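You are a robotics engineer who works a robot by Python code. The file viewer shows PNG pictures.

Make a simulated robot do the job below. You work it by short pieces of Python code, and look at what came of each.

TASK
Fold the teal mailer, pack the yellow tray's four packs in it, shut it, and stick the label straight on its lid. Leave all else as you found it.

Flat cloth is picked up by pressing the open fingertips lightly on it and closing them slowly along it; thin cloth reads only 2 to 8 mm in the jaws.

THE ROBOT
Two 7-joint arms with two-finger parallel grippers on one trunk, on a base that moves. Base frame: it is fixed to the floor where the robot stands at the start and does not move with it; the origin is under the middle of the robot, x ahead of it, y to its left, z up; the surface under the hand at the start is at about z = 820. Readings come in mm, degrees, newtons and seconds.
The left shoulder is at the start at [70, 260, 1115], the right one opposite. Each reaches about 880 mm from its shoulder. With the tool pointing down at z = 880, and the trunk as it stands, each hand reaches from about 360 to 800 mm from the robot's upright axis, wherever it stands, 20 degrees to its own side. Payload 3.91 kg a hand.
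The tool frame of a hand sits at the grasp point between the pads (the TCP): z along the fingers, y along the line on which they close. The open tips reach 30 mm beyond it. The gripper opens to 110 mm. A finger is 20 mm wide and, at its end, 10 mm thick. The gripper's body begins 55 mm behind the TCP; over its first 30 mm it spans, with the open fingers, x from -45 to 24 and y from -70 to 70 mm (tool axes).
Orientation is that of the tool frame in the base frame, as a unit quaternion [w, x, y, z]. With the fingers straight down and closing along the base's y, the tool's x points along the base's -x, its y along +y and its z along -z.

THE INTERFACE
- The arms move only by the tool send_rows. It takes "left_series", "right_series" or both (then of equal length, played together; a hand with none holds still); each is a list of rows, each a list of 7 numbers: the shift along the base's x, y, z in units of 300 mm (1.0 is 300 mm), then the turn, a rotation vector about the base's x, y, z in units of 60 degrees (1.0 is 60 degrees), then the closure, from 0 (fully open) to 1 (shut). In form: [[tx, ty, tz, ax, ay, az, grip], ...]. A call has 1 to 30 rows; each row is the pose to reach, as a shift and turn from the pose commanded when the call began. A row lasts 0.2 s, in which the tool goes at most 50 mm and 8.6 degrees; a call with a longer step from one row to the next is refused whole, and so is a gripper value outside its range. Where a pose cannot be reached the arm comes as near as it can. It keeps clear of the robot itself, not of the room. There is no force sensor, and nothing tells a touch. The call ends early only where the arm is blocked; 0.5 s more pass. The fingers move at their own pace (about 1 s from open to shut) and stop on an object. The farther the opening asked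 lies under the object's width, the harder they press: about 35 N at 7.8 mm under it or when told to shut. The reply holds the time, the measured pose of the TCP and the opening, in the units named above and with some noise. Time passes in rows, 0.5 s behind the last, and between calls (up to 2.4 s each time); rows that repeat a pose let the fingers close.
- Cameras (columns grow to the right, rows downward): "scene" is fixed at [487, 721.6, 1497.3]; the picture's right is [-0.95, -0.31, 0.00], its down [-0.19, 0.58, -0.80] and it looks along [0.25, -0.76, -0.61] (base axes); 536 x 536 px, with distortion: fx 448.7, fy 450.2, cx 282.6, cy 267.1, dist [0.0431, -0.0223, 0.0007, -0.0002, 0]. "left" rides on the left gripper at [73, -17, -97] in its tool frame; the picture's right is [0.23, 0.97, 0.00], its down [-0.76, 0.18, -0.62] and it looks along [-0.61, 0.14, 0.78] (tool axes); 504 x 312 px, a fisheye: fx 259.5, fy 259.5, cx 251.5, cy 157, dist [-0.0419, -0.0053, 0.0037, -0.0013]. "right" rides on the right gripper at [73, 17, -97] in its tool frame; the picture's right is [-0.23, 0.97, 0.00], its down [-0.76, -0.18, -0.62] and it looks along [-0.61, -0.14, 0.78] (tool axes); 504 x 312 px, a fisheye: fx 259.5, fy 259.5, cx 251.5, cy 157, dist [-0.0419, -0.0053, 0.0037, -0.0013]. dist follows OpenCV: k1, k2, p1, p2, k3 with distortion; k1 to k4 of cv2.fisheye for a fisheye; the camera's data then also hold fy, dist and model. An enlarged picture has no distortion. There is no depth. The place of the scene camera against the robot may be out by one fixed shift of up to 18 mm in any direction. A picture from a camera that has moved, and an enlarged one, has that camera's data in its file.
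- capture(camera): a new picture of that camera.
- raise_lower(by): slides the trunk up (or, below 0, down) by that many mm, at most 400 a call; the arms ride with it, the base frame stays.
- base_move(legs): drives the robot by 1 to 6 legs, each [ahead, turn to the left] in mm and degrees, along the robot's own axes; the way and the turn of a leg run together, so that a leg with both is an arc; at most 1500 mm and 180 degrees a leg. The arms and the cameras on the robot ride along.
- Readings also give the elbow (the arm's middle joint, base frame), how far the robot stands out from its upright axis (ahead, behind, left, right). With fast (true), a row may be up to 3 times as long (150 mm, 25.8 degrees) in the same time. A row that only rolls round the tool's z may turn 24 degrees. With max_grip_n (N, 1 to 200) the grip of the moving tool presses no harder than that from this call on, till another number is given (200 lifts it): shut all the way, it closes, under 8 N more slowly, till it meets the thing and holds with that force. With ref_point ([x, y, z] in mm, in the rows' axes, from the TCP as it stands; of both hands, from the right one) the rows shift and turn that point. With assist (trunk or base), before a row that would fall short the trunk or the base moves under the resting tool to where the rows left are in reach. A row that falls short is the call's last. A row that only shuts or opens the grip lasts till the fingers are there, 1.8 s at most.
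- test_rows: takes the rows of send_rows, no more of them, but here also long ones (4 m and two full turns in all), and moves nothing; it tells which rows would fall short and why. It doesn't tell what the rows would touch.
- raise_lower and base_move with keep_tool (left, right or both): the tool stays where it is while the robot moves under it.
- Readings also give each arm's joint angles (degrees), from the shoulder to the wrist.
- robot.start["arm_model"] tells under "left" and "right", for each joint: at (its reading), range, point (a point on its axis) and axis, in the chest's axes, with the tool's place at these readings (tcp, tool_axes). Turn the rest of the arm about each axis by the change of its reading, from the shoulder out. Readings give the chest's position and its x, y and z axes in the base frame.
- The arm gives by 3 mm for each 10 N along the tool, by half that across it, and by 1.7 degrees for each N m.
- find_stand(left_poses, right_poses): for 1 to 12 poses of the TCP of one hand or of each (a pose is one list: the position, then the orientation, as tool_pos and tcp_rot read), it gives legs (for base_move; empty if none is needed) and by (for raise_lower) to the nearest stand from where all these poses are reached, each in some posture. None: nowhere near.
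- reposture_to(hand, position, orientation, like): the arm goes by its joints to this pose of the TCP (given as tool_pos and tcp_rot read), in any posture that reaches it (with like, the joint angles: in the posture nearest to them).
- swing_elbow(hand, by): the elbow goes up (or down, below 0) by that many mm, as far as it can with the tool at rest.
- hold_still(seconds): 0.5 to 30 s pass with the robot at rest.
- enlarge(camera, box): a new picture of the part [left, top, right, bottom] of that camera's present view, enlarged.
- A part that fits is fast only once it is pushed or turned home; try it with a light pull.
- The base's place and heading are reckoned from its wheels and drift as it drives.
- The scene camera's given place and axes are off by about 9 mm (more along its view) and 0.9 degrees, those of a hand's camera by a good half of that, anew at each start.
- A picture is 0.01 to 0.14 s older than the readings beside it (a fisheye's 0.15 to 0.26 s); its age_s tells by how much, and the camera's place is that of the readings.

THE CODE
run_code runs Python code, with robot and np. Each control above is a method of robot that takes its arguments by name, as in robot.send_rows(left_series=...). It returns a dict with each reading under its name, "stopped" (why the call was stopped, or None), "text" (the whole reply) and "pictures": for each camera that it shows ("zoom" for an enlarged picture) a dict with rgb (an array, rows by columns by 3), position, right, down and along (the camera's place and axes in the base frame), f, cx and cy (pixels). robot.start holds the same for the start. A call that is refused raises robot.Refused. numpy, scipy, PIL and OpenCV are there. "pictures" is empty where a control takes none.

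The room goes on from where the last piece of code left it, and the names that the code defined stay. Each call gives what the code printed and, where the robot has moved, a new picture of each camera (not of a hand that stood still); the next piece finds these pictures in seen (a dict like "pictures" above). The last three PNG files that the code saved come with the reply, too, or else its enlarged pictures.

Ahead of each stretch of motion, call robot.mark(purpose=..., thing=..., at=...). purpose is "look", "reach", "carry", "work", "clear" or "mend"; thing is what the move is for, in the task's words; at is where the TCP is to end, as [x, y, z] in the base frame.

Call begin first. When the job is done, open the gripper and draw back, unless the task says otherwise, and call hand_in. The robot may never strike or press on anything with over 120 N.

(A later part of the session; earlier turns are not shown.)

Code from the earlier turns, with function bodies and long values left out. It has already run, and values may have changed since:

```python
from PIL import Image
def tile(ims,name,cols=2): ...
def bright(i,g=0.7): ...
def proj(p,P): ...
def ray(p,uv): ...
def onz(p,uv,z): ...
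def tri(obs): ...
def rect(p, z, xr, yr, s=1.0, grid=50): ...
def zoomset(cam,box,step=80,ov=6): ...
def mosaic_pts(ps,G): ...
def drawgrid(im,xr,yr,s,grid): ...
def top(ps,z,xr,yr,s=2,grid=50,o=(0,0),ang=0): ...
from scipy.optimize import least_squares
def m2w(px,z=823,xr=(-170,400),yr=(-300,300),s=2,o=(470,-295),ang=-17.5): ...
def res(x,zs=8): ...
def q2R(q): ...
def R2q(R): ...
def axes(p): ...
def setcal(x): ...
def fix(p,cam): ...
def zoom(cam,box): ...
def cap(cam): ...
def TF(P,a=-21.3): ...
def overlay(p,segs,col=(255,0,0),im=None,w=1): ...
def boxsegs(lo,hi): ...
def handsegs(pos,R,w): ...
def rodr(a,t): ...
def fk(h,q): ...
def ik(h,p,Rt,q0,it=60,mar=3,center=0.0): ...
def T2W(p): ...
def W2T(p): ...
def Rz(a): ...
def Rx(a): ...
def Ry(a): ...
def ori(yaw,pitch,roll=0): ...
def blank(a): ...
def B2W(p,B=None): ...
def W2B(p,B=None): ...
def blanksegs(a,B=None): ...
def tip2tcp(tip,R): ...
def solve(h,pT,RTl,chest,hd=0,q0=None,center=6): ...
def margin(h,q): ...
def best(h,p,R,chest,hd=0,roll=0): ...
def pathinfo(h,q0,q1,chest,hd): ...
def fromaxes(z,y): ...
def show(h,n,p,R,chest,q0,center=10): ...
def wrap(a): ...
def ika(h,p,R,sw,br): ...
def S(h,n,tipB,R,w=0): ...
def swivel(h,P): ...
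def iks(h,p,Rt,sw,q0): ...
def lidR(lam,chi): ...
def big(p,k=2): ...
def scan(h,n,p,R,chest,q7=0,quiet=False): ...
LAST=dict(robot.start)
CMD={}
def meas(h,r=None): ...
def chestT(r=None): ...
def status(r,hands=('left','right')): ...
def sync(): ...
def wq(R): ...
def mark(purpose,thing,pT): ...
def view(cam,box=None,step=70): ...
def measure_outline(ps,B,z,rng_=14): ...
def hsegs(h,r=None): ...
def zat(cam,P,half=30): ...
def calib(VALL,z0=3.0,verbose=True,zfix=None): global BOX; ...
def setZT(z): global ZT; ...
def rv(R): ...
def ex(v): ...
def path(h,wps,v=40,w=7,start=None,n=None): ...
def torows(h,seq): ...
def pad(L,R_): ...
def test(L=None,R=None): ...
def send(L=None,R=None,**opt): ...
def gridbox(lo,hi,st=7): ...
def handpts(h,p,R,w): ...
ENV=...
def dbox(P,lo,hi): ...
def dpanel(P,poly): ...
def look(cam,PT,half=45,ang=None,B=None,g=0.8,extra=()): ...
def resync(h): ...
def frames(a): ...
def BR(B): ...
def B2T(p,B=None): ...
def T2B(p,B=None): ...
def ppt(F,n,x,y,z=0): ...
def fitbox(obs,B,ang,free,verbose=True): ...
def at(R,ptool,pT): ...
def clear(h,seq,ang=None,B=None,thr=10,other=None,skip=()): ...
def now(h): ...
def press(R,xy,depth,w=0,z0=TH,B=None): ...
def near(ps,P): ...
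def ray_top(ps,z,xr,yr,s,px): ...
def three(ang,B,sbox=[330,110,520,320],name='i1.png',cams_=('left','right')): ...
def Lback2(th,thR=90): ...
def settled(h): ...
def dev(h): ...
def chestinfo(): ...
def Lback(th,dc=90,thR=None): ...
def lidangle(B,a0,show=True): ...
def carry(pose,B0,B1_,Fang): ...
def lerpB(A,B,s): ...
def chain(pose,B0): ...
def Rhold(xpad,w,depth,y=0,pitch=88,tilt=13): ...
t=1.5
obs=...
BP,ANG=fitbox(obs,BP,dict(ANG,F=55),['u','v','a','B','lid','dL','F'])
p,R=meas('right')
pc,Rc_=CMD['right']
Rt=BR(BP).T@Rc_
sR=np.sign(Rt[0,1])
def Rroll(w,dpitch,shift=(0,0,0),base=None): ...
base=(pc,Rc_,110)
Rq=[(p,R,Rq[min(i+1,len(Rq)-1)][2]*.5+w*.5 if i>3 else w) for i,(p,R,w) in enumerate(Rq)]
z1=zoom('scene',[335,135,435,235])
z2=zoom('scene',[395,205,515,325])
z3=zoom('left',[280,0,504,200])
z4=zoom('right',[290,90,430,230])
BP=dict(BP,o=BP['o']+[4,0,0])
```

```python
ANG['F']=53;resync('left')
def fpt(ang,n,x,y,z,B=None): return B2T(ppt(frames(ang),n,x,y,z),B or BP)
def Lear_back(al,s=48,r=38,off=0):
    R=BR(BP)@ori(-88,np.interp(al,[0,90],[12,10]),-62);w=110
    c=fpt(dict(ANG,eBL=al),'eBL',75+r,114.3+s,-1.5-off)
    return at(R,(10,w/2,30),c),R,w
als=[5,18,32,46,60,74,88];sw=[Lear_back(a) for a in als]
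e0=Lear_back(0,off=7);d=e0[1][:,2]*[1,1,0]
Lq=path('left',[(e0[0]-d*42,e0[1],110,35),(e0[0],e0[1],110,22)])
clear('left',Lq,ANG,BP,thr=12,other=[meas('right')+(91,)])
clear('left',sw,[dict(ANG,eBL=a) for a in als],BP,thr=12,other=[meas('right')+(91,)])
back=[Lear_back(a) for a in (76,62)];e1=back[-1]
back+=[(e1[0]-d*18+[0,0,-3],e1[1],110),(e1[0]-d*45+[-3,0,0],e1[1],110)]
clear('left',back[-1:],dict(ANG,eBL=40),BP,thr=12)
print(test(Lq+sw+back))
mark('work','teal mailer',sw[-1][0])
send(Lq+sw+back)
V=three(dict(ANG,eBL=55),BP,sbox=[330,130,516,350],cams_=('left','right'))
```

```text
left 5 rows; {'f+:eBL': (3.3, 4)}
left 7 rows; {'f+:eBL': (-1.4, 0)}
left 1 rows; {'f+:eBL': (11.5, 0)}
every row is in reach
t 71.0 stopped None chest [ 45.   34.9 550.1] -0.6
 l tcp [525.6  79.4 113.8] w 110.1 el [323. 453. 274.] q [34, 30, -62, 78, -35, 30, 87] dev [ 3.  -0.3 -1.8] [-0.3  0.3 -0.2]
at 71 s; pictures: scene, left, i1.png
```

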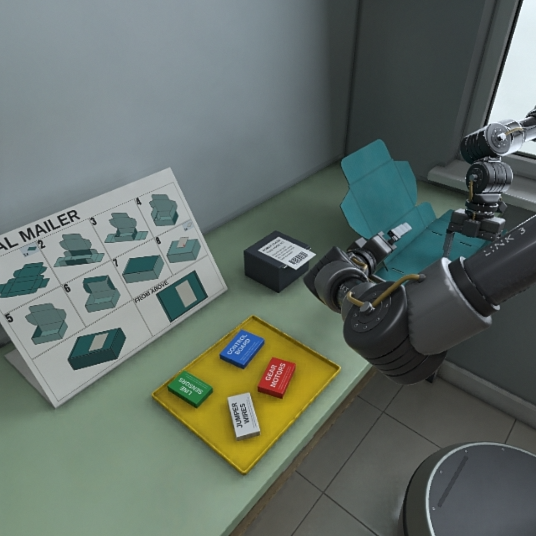

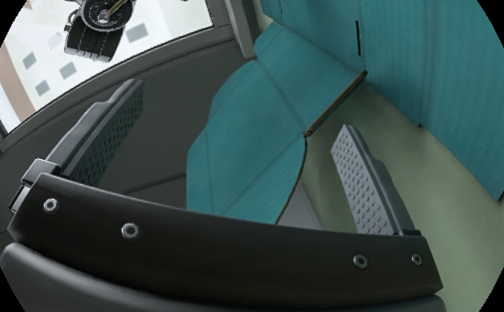

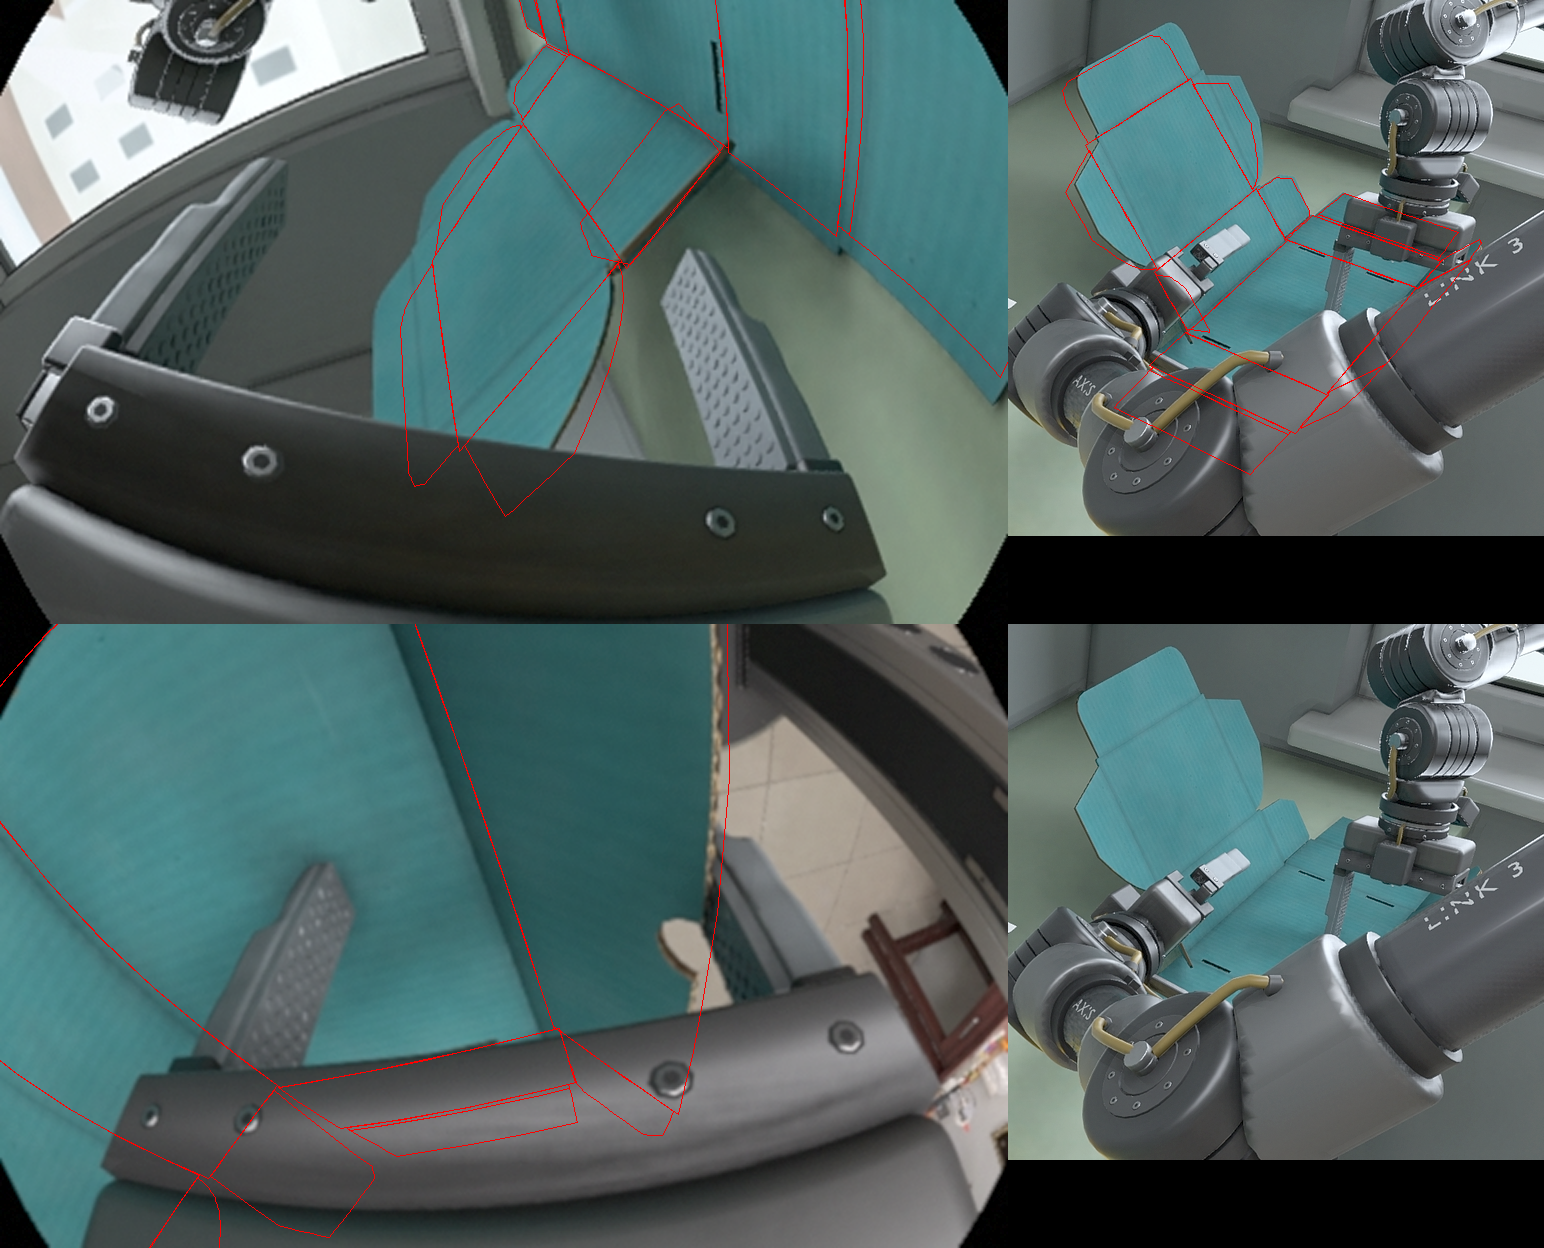

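```python
z1=zoom('left',[270,30,400,160]);z2=zoom('scene',[365,235,425,295]);z3=zoom('scene',[335,130,435,230])
tile([bright(z1['rgb']),bright(z2['rgb']),bright(z3['rgb']),overlay(z1,blanksegs(dict(ANG,B=51,eBL=28),BP)),overlay(z2,blanksegs(dict(ANG,B=51,eBL=28),BP)),overlay(z3,blanksegs(dict(ANG,B=51,eBL=28),BP))],'i1.png',3)
```

```text
at 71 s; pictures: i1.png
```

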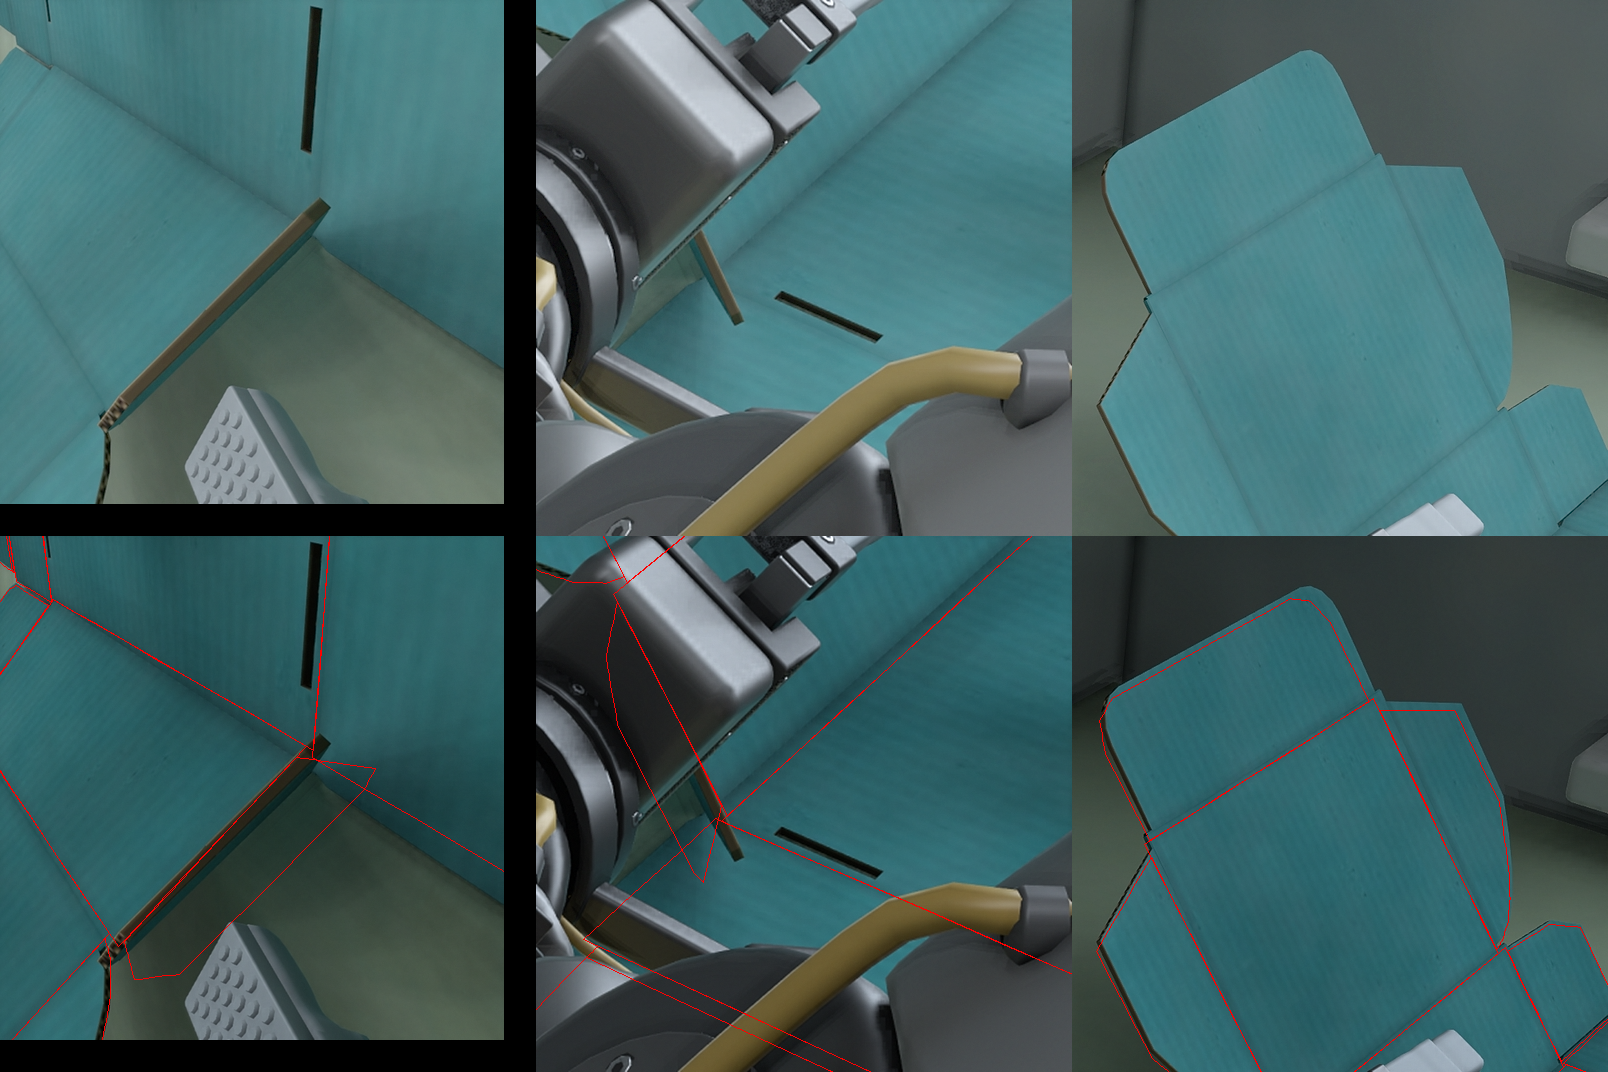

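```python
t=1.5
obs=[(z1,'eBL',(78.5,181,0),(326,203)),(z1,'eBL',(128,186,0),(122,400)),(z1,'floor',(55,111.3,t),(306,152)),(z1,'floor',(24.5,111.3,t),(316,8)),(z2,'eBL',(78.5,181,0),(739-536,323)),(z2,'floor',(55,111.3,t),(779-536,296)),(z2,'floor',(24.5,111.3,t),(879-536,338)),
(z3,'lid',(292.5,-106.5,t),(1381-1072,154)),(z3,'dR',(264,-168.5,t),(1462-1072,168)),(z3,'lid',(292.5,106.5,t),(1150-1072,298)),(z3,'dL',(264,168.5,t),(1102-1072,404)),(z3,'eBR',(128,-186,t),(1580-1072,389))]
BP,ANG=fitbox(obs,BP,dict(ANG,eBL=40),['u','v','a','B','lid','eBL'])
```

```text
{'u': 480.3, 'v': -119.7, 'a': 0.1, 'B': 53.3, 'lid': -0.0, 'eBL': 40.8} res [0.5 0.6 0.8 0.9 0.4 0.2 0.4 0.6 0.2 0.6 1.5 0.4]
at 71 s; pictures: none, as the robot has not moved
```

```python
resync('left')
def tipcorners(w,finger=0):
    ys={0:(-w/2-9.5,w/2+9.5),1:(w/2,w/2+9.5),-1:(-w/2-9.5,-w/2)}[finger]
    return np.array([[x,y,29] for x in (-9.5,9.5) for y in ys])
def touch(R,w,c,n,finger=0,soft=3.):
    """TCP so that the fingertip bears on the plane through c, pushing along n"""
    C=tipcorners(w,finger)@R.T;s=C@n;k=np.exp((s-s.max())/soft);q=(C*k[:,None]).sum(0)/k.sum();q=q+n*(s.max()-q@n)
    return np.asarray(c,float)-q
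def pnorm(ang,n,B=None): return BR(B or BP)@frames(ang)[n][:3,2]
def Lear_front(al,s=48,r=36,off=0):
    R=BR(BP)@ori(np.interp(al,[0,115],[-62,-75]),np.interp(al,[0,115],[14,20]),-55);a=dict(ANG,eFL=al)
    return touch(R,0,fpt(a,'eFL',-75-r,114.3+s,-1.5-off),pnorm(a,'eFL')),R,0
als=[6,20,35,50,65,80,93,105,116];sw=[Lear_front(a) for a in als]
e0=Lear_front(0,off=9);d=e0[1][:,2]*[1,1,0]
p0,R0_=CMD['left']
Lq=path('left',[(p0+[-55,22,-8],BR(BP)@ori(-82,12,-60),70),(e0[0]-d*48+[0,10,22],e0[1],0),(e0[0]-d*22,e0[1],0,25),(e0[0],e0[1],0,22)])
RH_=[meas('right')+(91,)]
clear('left',Lq,ANG,BP,thr=12,other=RH_)
clear('left',sw,[dict(ANG,eFL=a) for a in als],BP,thr=12,other=RH_)
back=[Lear_front(a) for a in (104,88,72,56,40)];e1=back[-1]
back+=[(e1[0]-d*22+[-12,0,-14],e1[1],0)]
clear('left',back[-1:],dict(ANG,eFL=40),BP,thr=12)
print(len(Lq),test(Lq+sw+back))
mark('work','teal mailer',sw[-1][0])
send(Lq+sw+back);print(chestinfo())
V=three(dict(ANG,eFL=55),BP,sbox=[330,130,516,350],cams_=('left','right'))
```

```text
left 9 rows; {'f+:eFL': (9.7, 8), 'f-:eFL': (8.2, 8)}
left 9 rows; {'f+:eFL': (1.0, 0), 'f-:eFL': (-1.2, 8), 'rail:IL': (10.9, 4)}
left 1 rows; clear
9 every row is in reach
t 77.1 stopped None chest [ 45.2  34.9 550.1] -0.6
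 l tcp [371.7  77.5  31.8] w 0.0 el [147. 477. 220.] q [1, 33, -59, 98, -7, 6, 70] dev [ 2.3 -1.3  1.2] [ 0.2 -0.4  0.2]
(array([ 45.2,  34.9, 550.1]), array([  -1.2,    0.3, 1000. ]), [56.5, 17.2, -22.5])
at 77 s; pictures: scene, left, i1.png
```

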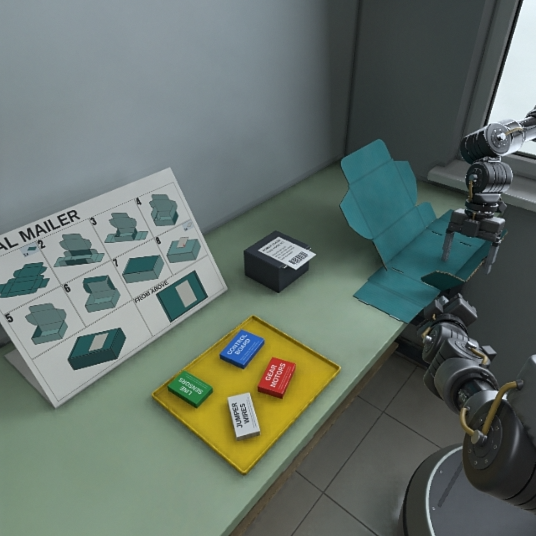

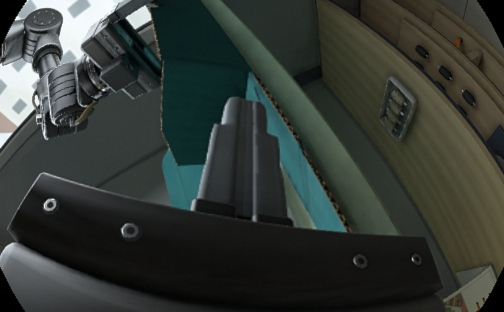

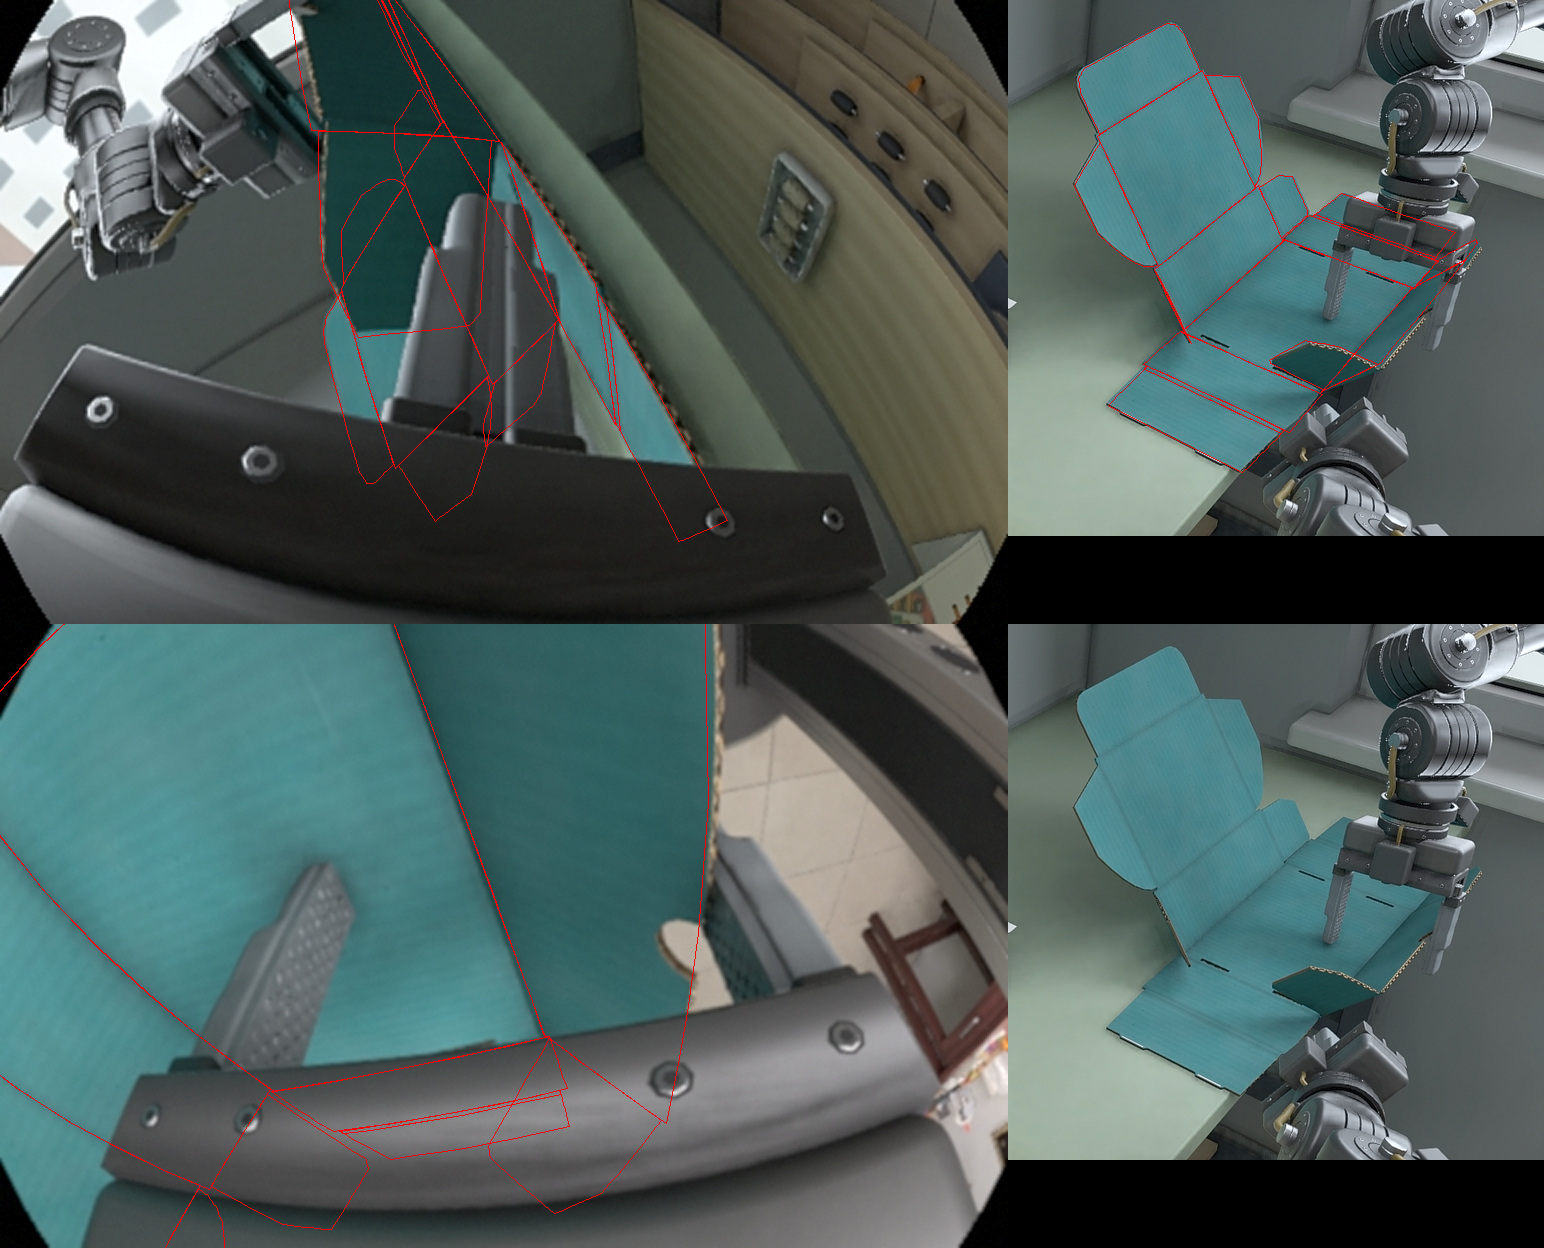

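```python
ANG['eFL']=55;ANG['F']=52
z1=zoom('scene',[385,290,445,350]);z2=zoom('left',[220,40,400,220])
lines=[[(u,-50,zz),(u,260,zz)] for u,zz in ((423,0),(420,-4),(420,-22))]
ims=[overlay(z,blanksegs(ANG,BP)+[T2W(l) for l in lines],im=bright(z['rgb'],.6)) for z in (z1,z2)]
tile(ims+[bright(z1['rgb'],.6),bright(z2['rgb'],.6)],'i1.png',2)
```

```text
at 77 s; pictures: i1.png
```

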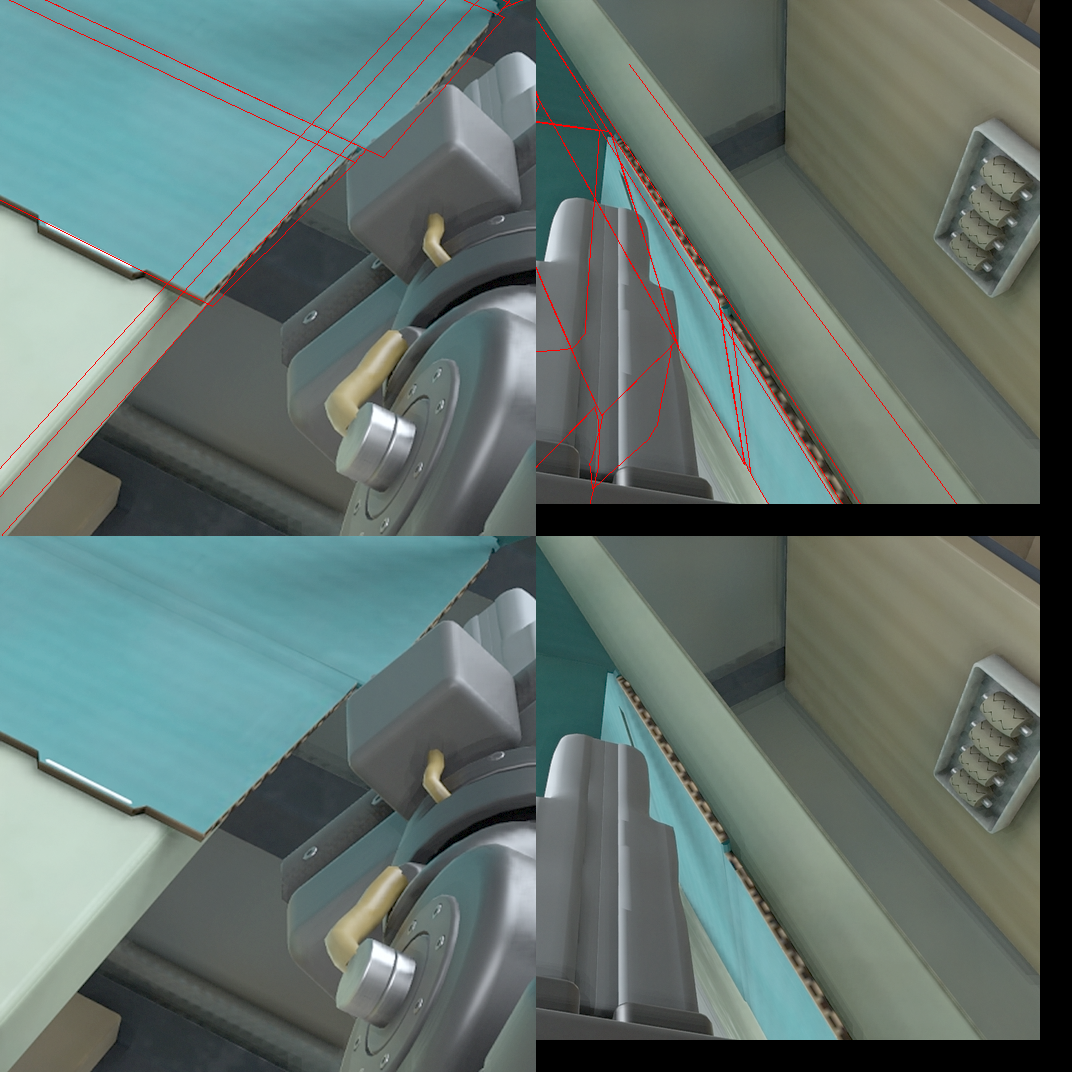

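```python
resync('left');ENV['table']=((421.5,-520,-26),(1000,1000,0))
def Lside(ph,r=60,off=0):
    yaw=np.interp(ph,[0,25,88],[-8,-12,-45]);pit=np.interp(ph,[0,25,60,88],[0,2,16,25]);x=np.interp(ph,[0,26,50,88],[-64.5,-64.5,-45,-35])
    R=BR(BP)@ori(yaw,pit,0);a=dict(ANG,SL=ph)
    p=touch(R,0,fpt(a,'SL',x,117.3+r,-1.5-off),pnorm(a,'SL'))
    if ph<=27:
        um=(tipcorners(0)@R.T+p)[:,0].max();p[0]+=417.5-um
    return p,R,0
phs=[3,10,18,26,35,44,53,62,71,80,88];sw=[Lside(a) for a in phs]
e0=Lside(0,off=7);p0,R0_=CMD['left']
Lq=path('left',[(e0[0]+[-28,0,22],BR(BP)@ori(-30,5,-25),0),(e0[0]+[-22,0,0],BR(BP)@ori(-14,1,-6),0,20),(e0[0],e0[1],0,12)])
clear('left',Lq,ANG,BP,thr=8,other=RH_)
clear('left',sw,[dict(ANG,SL=a,eFL=max(55,a),eBL=max(41,a)) for a in phs],BP,thr=8,other=RH_)
print(len(Lq),test(Lq+sw))
mark('reach','teal mailer',Lq[-1][0])
send(Lq)
z2=zoom('left',[170,20,330,180]);z1=zoom('scene',[385,280,455,350])
tile([overlay(z,blanksegs(ANG,BP),im=bright(z['rgb'],.6)) for z in (z1,z2)],'i1.png',2)
p,R=meas('left');print((tipcorners(0)@R.T+p).round(1))
```

```text
left 12 rows; {'f+:SL': (6.5, 11), 'f-:SL': (6.5, 11), 'f+:table': (2.9, 11), 'f+:spL': (6.5, 11), 'f-:table': (4.3, 11)}
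left 11 rows; {'f+:table': (3.0, 0), 'f+:SL': (-0.0, 0), 'f+:spL': (0.5, 0), 'f+:IL': (3.3, 1), 'f-:table': (4.4, 0), 'f-:SL': (-1.3, 5), 'f-:spL': (1.8, 6), 'f-:IL': (5.7, 7), 'f+:eFL': (5.0, 7), 'f-:eFL': (-1.3, 7)}
12 every row is in reach
t 80.0 stopped None chest [ 45.2  34.8 550.1] -0.6
 l tcp [384.8  60.3 -16.7] w 0.0 el [ 45. 236. 180.] q [-14, -5, -48, 60, 49, 35, 16] dev [-2.7 -1.2 -0.2] [-0.3  0.1  0.1]
[[412.2  46.9  -7.2]
 [414.8  65.8  -7.3]
 [412.2  46.9 -26.2]
 [414.8  65.7 -26.3]]
at 80 s; pictures: scene, left, i1.png
```

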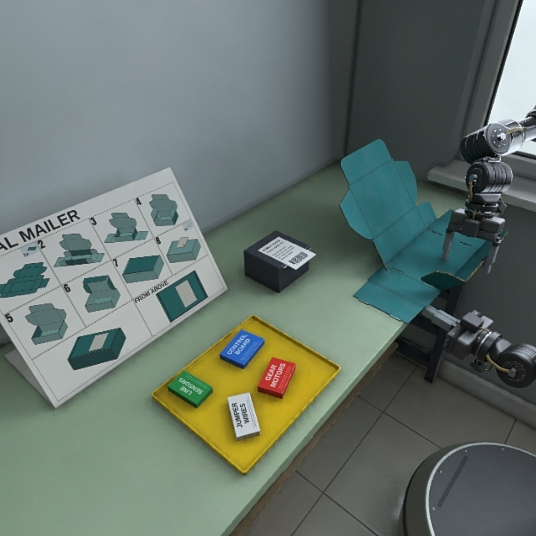

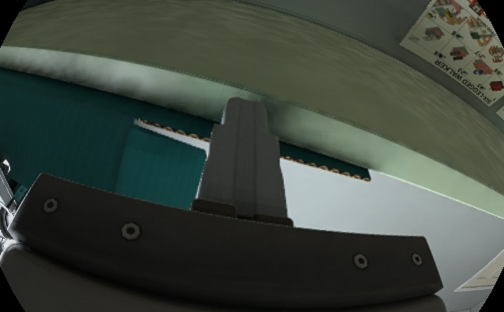

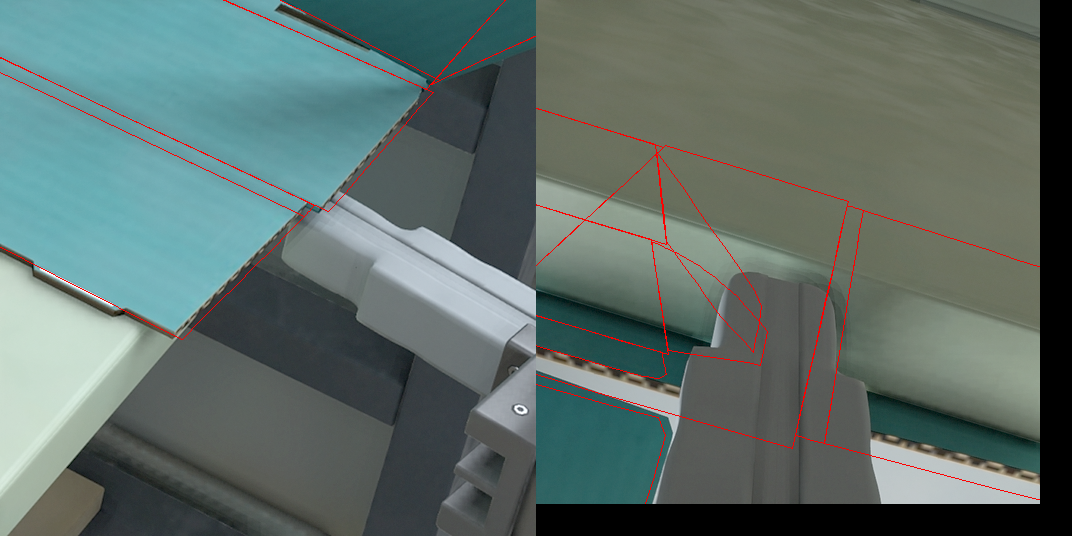

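```python
resync('left')
sw=[Lside(-4)]+sw
mark('work','teal mailer',sw[-1][0])
send(sw);print(chestinfo());status(LAST,['right'])
ANG.update(SL=88,eFL=88,eBL=88)
V=three(ANG,BP,sbox=[330,130,516,350],cams_=('left','right'))
```

```text
t 82.8 stopped None chest [ 45.2  34.5 549.7] -0.6
 l tcp [433.4  29.7  66.4] w 0.0 el [153. 410. 190.] q [3, 22, -62, 106, 12, -26, 14] dev [ 2.5  0.4 -0.6] [0.6 0.2 0.3]
(array([ 45.2,  34.5, 549.7]), array([  -0.4,    0.6, 1000. ]), [56.5, 17.2, -22.5])
t 82.8 stopped None chest [ 45.2  34.5 549.7] -0.6
 r tcp [ 406.  -130.5   36.8] w 92.0 el [ 351. -413.  318.] q [45, 33, -78, 104, -73, -28, 59] dev [0.9 1.2 3.1] [ 0.1 -1.3 -0.8]
at 83 s; pictures: scene, left, i1.png
```

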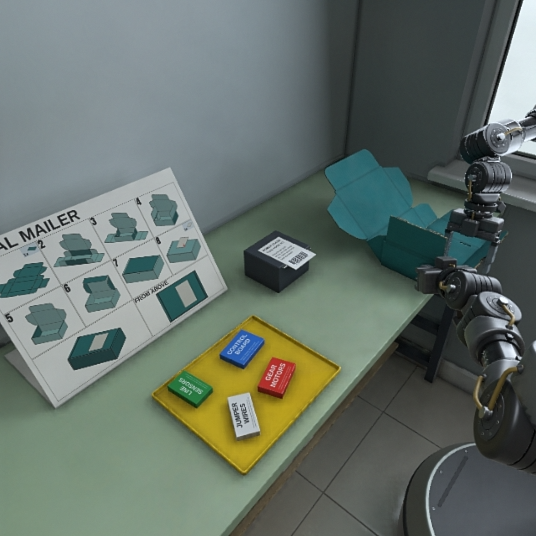

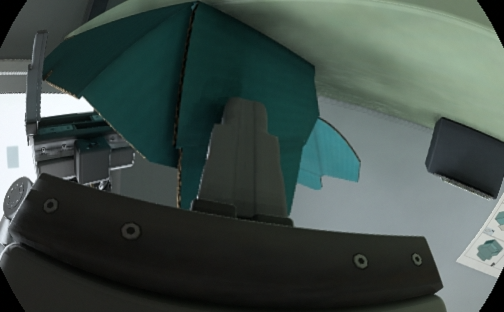

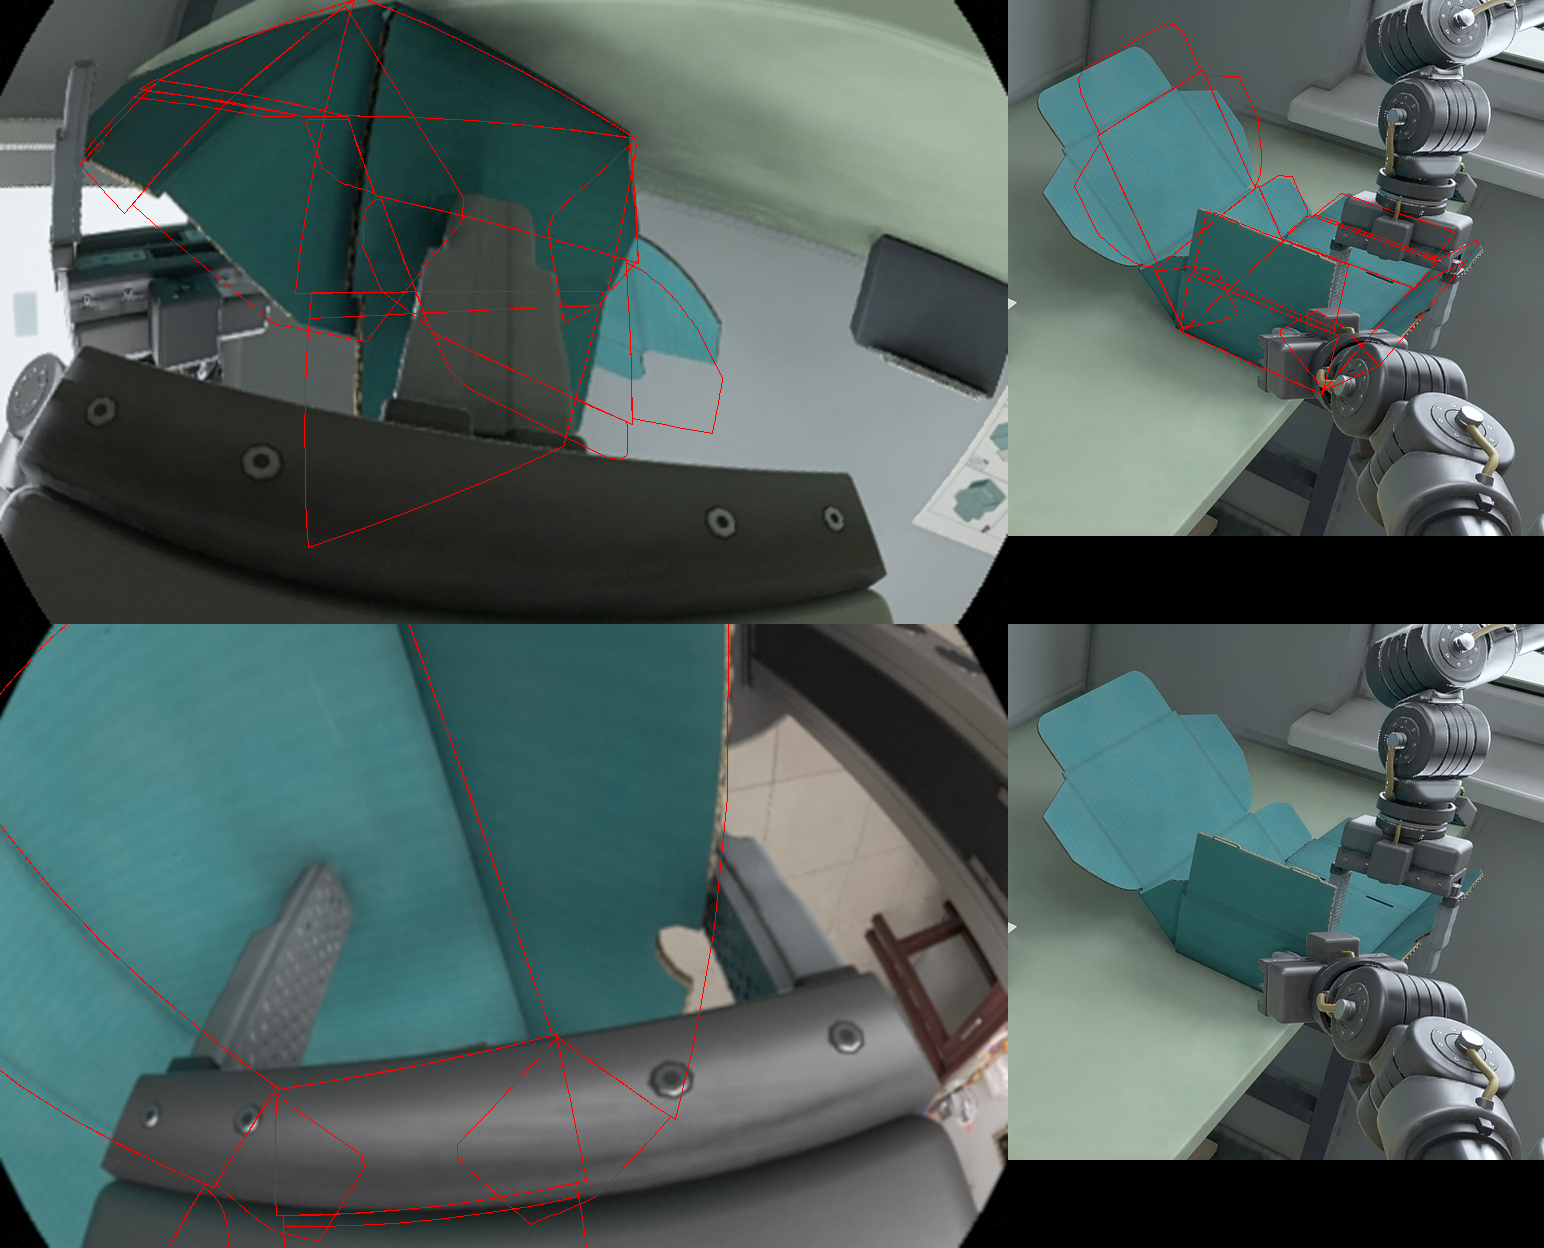

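```python
z1=zoom('scene',[330,140,430,240]);z2=zoom('scene',[365,205,475,315]);z3=zoom('left',[130,0,370,200]);z4=zoom('scene',[440,200,530,290])
tile([bright(z['rgb'],.6) for z in (z1,z2,z3,z4)],'i1.png',2)
```

```text
at 83 s; pictures: i1.png
```

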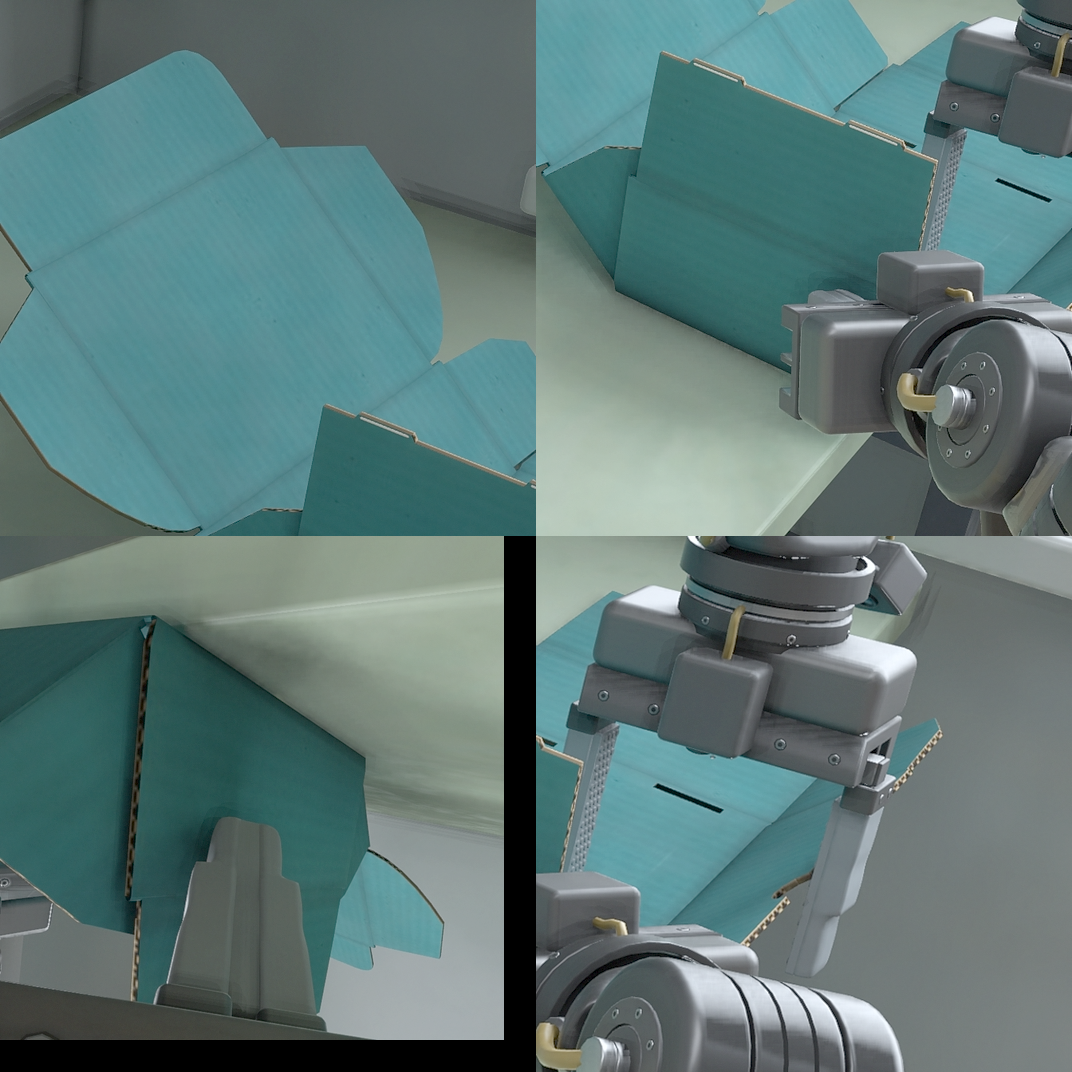

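```python
t=1.5
obs=[(z1,'lid',(292.5,-106.5,t),(274,138)),(z1,'dR',(264,-168.5,t),(364,147)),(z1,'lid',(292.5,106.5,t),(29,276)),(z1,'dL',(210,168.5,t),(51,467)),(z1,'eBR',(128,-186,t),(527,341)),
(z2,'IL',(69.5,264.3,0),(660-536,53)),(z2,'IL',(-69.5,264.3,0),(936-536,161)),(z2,'SL',(77,188.5,-t),(628-536,177)),(z2,'SL',(77,117.3,-t),(615-536,291)),(z2,'floor',(-40,-111.3,t),(1023-536,191)),(z2,'eBL',(140.5,160,0),(607-536,147)),(z2,'IR',(69.5,-264.3,t),(962-536,22)),
(z3,'SL',(-77,188.5,0),(129,898-536)),(z3,'SL',(-77,118,0),(151,620-536)),(z3,'SL',(77,117.3,-t),(365,758-536)),(z3,'eFL',(-140.5,160,-t),(78,921-536)),(z3,'dL',(264,168.5,0),(439,958-536)),
(z4,'eFR',(-140.5,-160,0),(940-536,730-536)),(z4,'F',(-146,10,0),(786-536,899-536))]
BP,ANG=fitbox(obs,BP,dict(ANG,B=40),['u','v','a','B','lid','eBL','eFL','SL','IL','F'])
p,R=meas('right');print([T2B(p+R@[0,s*46,30],BP).round(1) for s in (1,-1)])
p,R=meas('left');print(T2B(tipcorners(0)@R.T+p,BP).round(1))
```

```text
{'u': 484.8, 'v': -122.6, 'a': -2.4, 'B': 40.4, 'lid': -1.9, 'eBL': 87.3, 'eFL': 87.5, 'SL': 84.6, 'IL': 3.2, 'F': 47.8} res [1.1 1.1 0.3 0.6 0.8 0.9 0.6 1.1 2.3 1.2 0.8 1.  2.4 1.7 6.  0.7 9.5 0.2 1.9]
[array([-127.1,   -6.2,   11.9]), array([-35.6,  -2.8,   3.5])]
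[[-41.8 122.7  62.4]
 [-29.  136.8  62.5]
 [-47.8 128.2  45.2]
 [-35.  142.3  45.3]]
at 83 s; pictures: none, as the robot has not moved
```

```python
def ftip(w,f): return np.array([0,f*(w/2+4.75),29.])
def Ltwo(ang,front,rear,pitch,guess=(-102,10,90)):
    """front=(panel,x,y) touched by the -y finger; rear=(d,y,gap): the +y finger behind the back wall"""
    nf=pnorm(ang,front[0]);cf=fpt(ang,front[0],front[1],front[2],-1.5)
    nb=pnorm(ang,'B');cb=fpt(ang,'B',75+rear[0],rear[1],-1.5-rear[2]);tb=BR(BP)@frames(ang)['B'][:3,0];yb=BR(BP)[:,1]
    def mk(x): R=BR(BP)@ori(x[0],pitch,x[1]);return touch(R,x[2],cf,nf,-1),R,x[2]
    def res(x):
        p,R,w=mk(x);C=tipcorners(w,1)@R.T+p;k=np.exp((C@nb-(C@nb).max())/3);q=(C*k[:,None]).sum(0)/k.sum()
        return [(C@nb).max()-cb@nb,(q-cb)@tb,(C.mean(0)-cb)@yb]
    s=least_squares(res,guess);return mk(s.x)+(s.x,)
RH_=[meas('right')+(92,)]
for thB,SL,xf,d_,gap in ((40,85,14,50,7),(40,85,14,52,0),(55,86,14,55,0),(70,87,14,55,0),(86,88,14,55,0)):
    a=dict(ANG,B=thB,SL=SL,IL=0,eBL=89)
    q=Ltwo(a,('SL',xf,117.3+62),(d_,100,gap),25);print(thB,q[3].round(1));clear('left',[q[:3]],a,BP,thr=10,other=RH_,skip=('SL','spL'))
for IL,r,xf,d_,yr,pit in ((0,38,8,55,100,25),(30,38,5,52,95,25),(60,38,0,48,85,25),(90,36,-5,42,75,25),(105,36,-8,40,72,25)):
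    a=dict(ANG,B=86,F=86,SL=90,IL=IL,eBL=90,eFL=90)
    q=Ltwo(a,('IL',xf,194.7+r),(d_,yr,0),pit);print(IL,q[3].round(1));clear('left',[q[:3]],a,BP,thr=10,other=RH_,skip=('SL','spL'))
```

```text
40 [-114.2  -20.5  111.3]
left 1 rows; {'f+:table': (7.0, 0), 'f+:B': (4.9, 0), 'f+:eBL': (5.0, 0), 'f+:dL': (7.4, 0), 'rail:dL': (1.2, 0), 'body:label': (1.0, 0), 'cam:table': (7.8, 0), 'wrist:label': (-1.8, 0)}
40 [-113.1  -17.4  106.6]
left 1 rows; {'f+:B': (-1.4, 0), 'f+:lid': (6.8, 0), 'f+:eBL': (-1.0, 0), 'f+:dL': (2.6, 0), 'rail:dL': (6.3, 0), 'body:label': (5.0, 0), 'cam:table': (9.0, 0), 'wrist:label': (-2.8, 0)}
55 [-110.9  -11.4   96.5]
left 1 rows; {'f+:B': (-0.3, 0), 'f+:lid': (6.3, 0), 'f+:eBL': (0.2, 0), 'f+:dL': (4.1, 0), 'rail:dL': (2.1, 0), 'wrist:label': (5.0, 0)}
70 [-110.5   -7.2   83.6]
left 1 rows; {'f+:B': (-0.3, 0), 'f+:lid': (6.7, 0), 'f+:eBL': (3.1, 0), 'f+:dL': (6.5, 0), 'f-:eBL': (5.8, 0), 'rail:dL': (7.9, 0), 'body:dL': (2.4, 0)}
86 [-111.2   -3.2   68.6]
left 1 rows; {'f+:B': (-0.4, 0), 'f+:lid': (6.2, 0), 'f+:eBL': (5.5, 0), 'f+:dL': (7.7, 0), 'f-:eBL': (3.2, 0), 'body:dL': (4.3, 0)}
0 [-123.7  -34.9   92. ]
left 1 rows; {'f+:B': (-0.6, 0), 'f+:lid': (5.4, 0), 'f+:eBL': (3.7, 0), 'f+:dL': (9.1, 0), 'f-:IL': (-1.1, 0), 'rail:dL': (-0.2, 0), 'body:dL': (-1.0, 0)}
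30 [-111.3  -36.6   93.2]
left 1 rows; {'f+:B': (-0.5, 0), 'f+:lid': (8.8, 0), 'f+:eBL': (4.5, 0), 'f-:IL': (-1.0, 0), 'rail:dL': (-0.7, 0), 'body:dL': (-1.5, 0)}
60 [-102.7  -35.5   92.9]
left 1 rows; {'f+:B': (-0.4, 0), 'f+:lid': (9.8, 0), 'f+:eBL': (4.5, 0), 'f-:IL': (-1.0, 0), 'rail:dL': (-1.3, 0), 'body:dL': (-1.3, 0)}
90 [-100.6  -26.8   90.4]
left 1 rows; {'f+:B': (-0.3, 0), 'f+:lid': (9.9, 0), 'f+:eBL': (5.4, 0), 'f-:IL': (-0.8, 0), 'rail:dL': (-1.2, 0), 'body:dL': (-0.7, 0)}
105 [-100.   -21.7   89.9]
left 1 rows; {'f+:B': (-0.2, 0), 'f+:lid': (9.2, 0), 'f+:eBL': (5.3, 0), 'f-:IL': (-0.6, 0), 'rail:dL': (-1.4, 0), 'body:dL': (-1.1, 0)}
at 83 s; pictures: none, as the robot has not moved
```

```python
PP=three(ANG,BP)
s=cap('scene');Image.fromarray(bright(s['rgb'])).resize((1072,1072),Image.LANCZOS).save('i2.png')
```

```text
at 83 s; pictures: i1.png, i2.png
```

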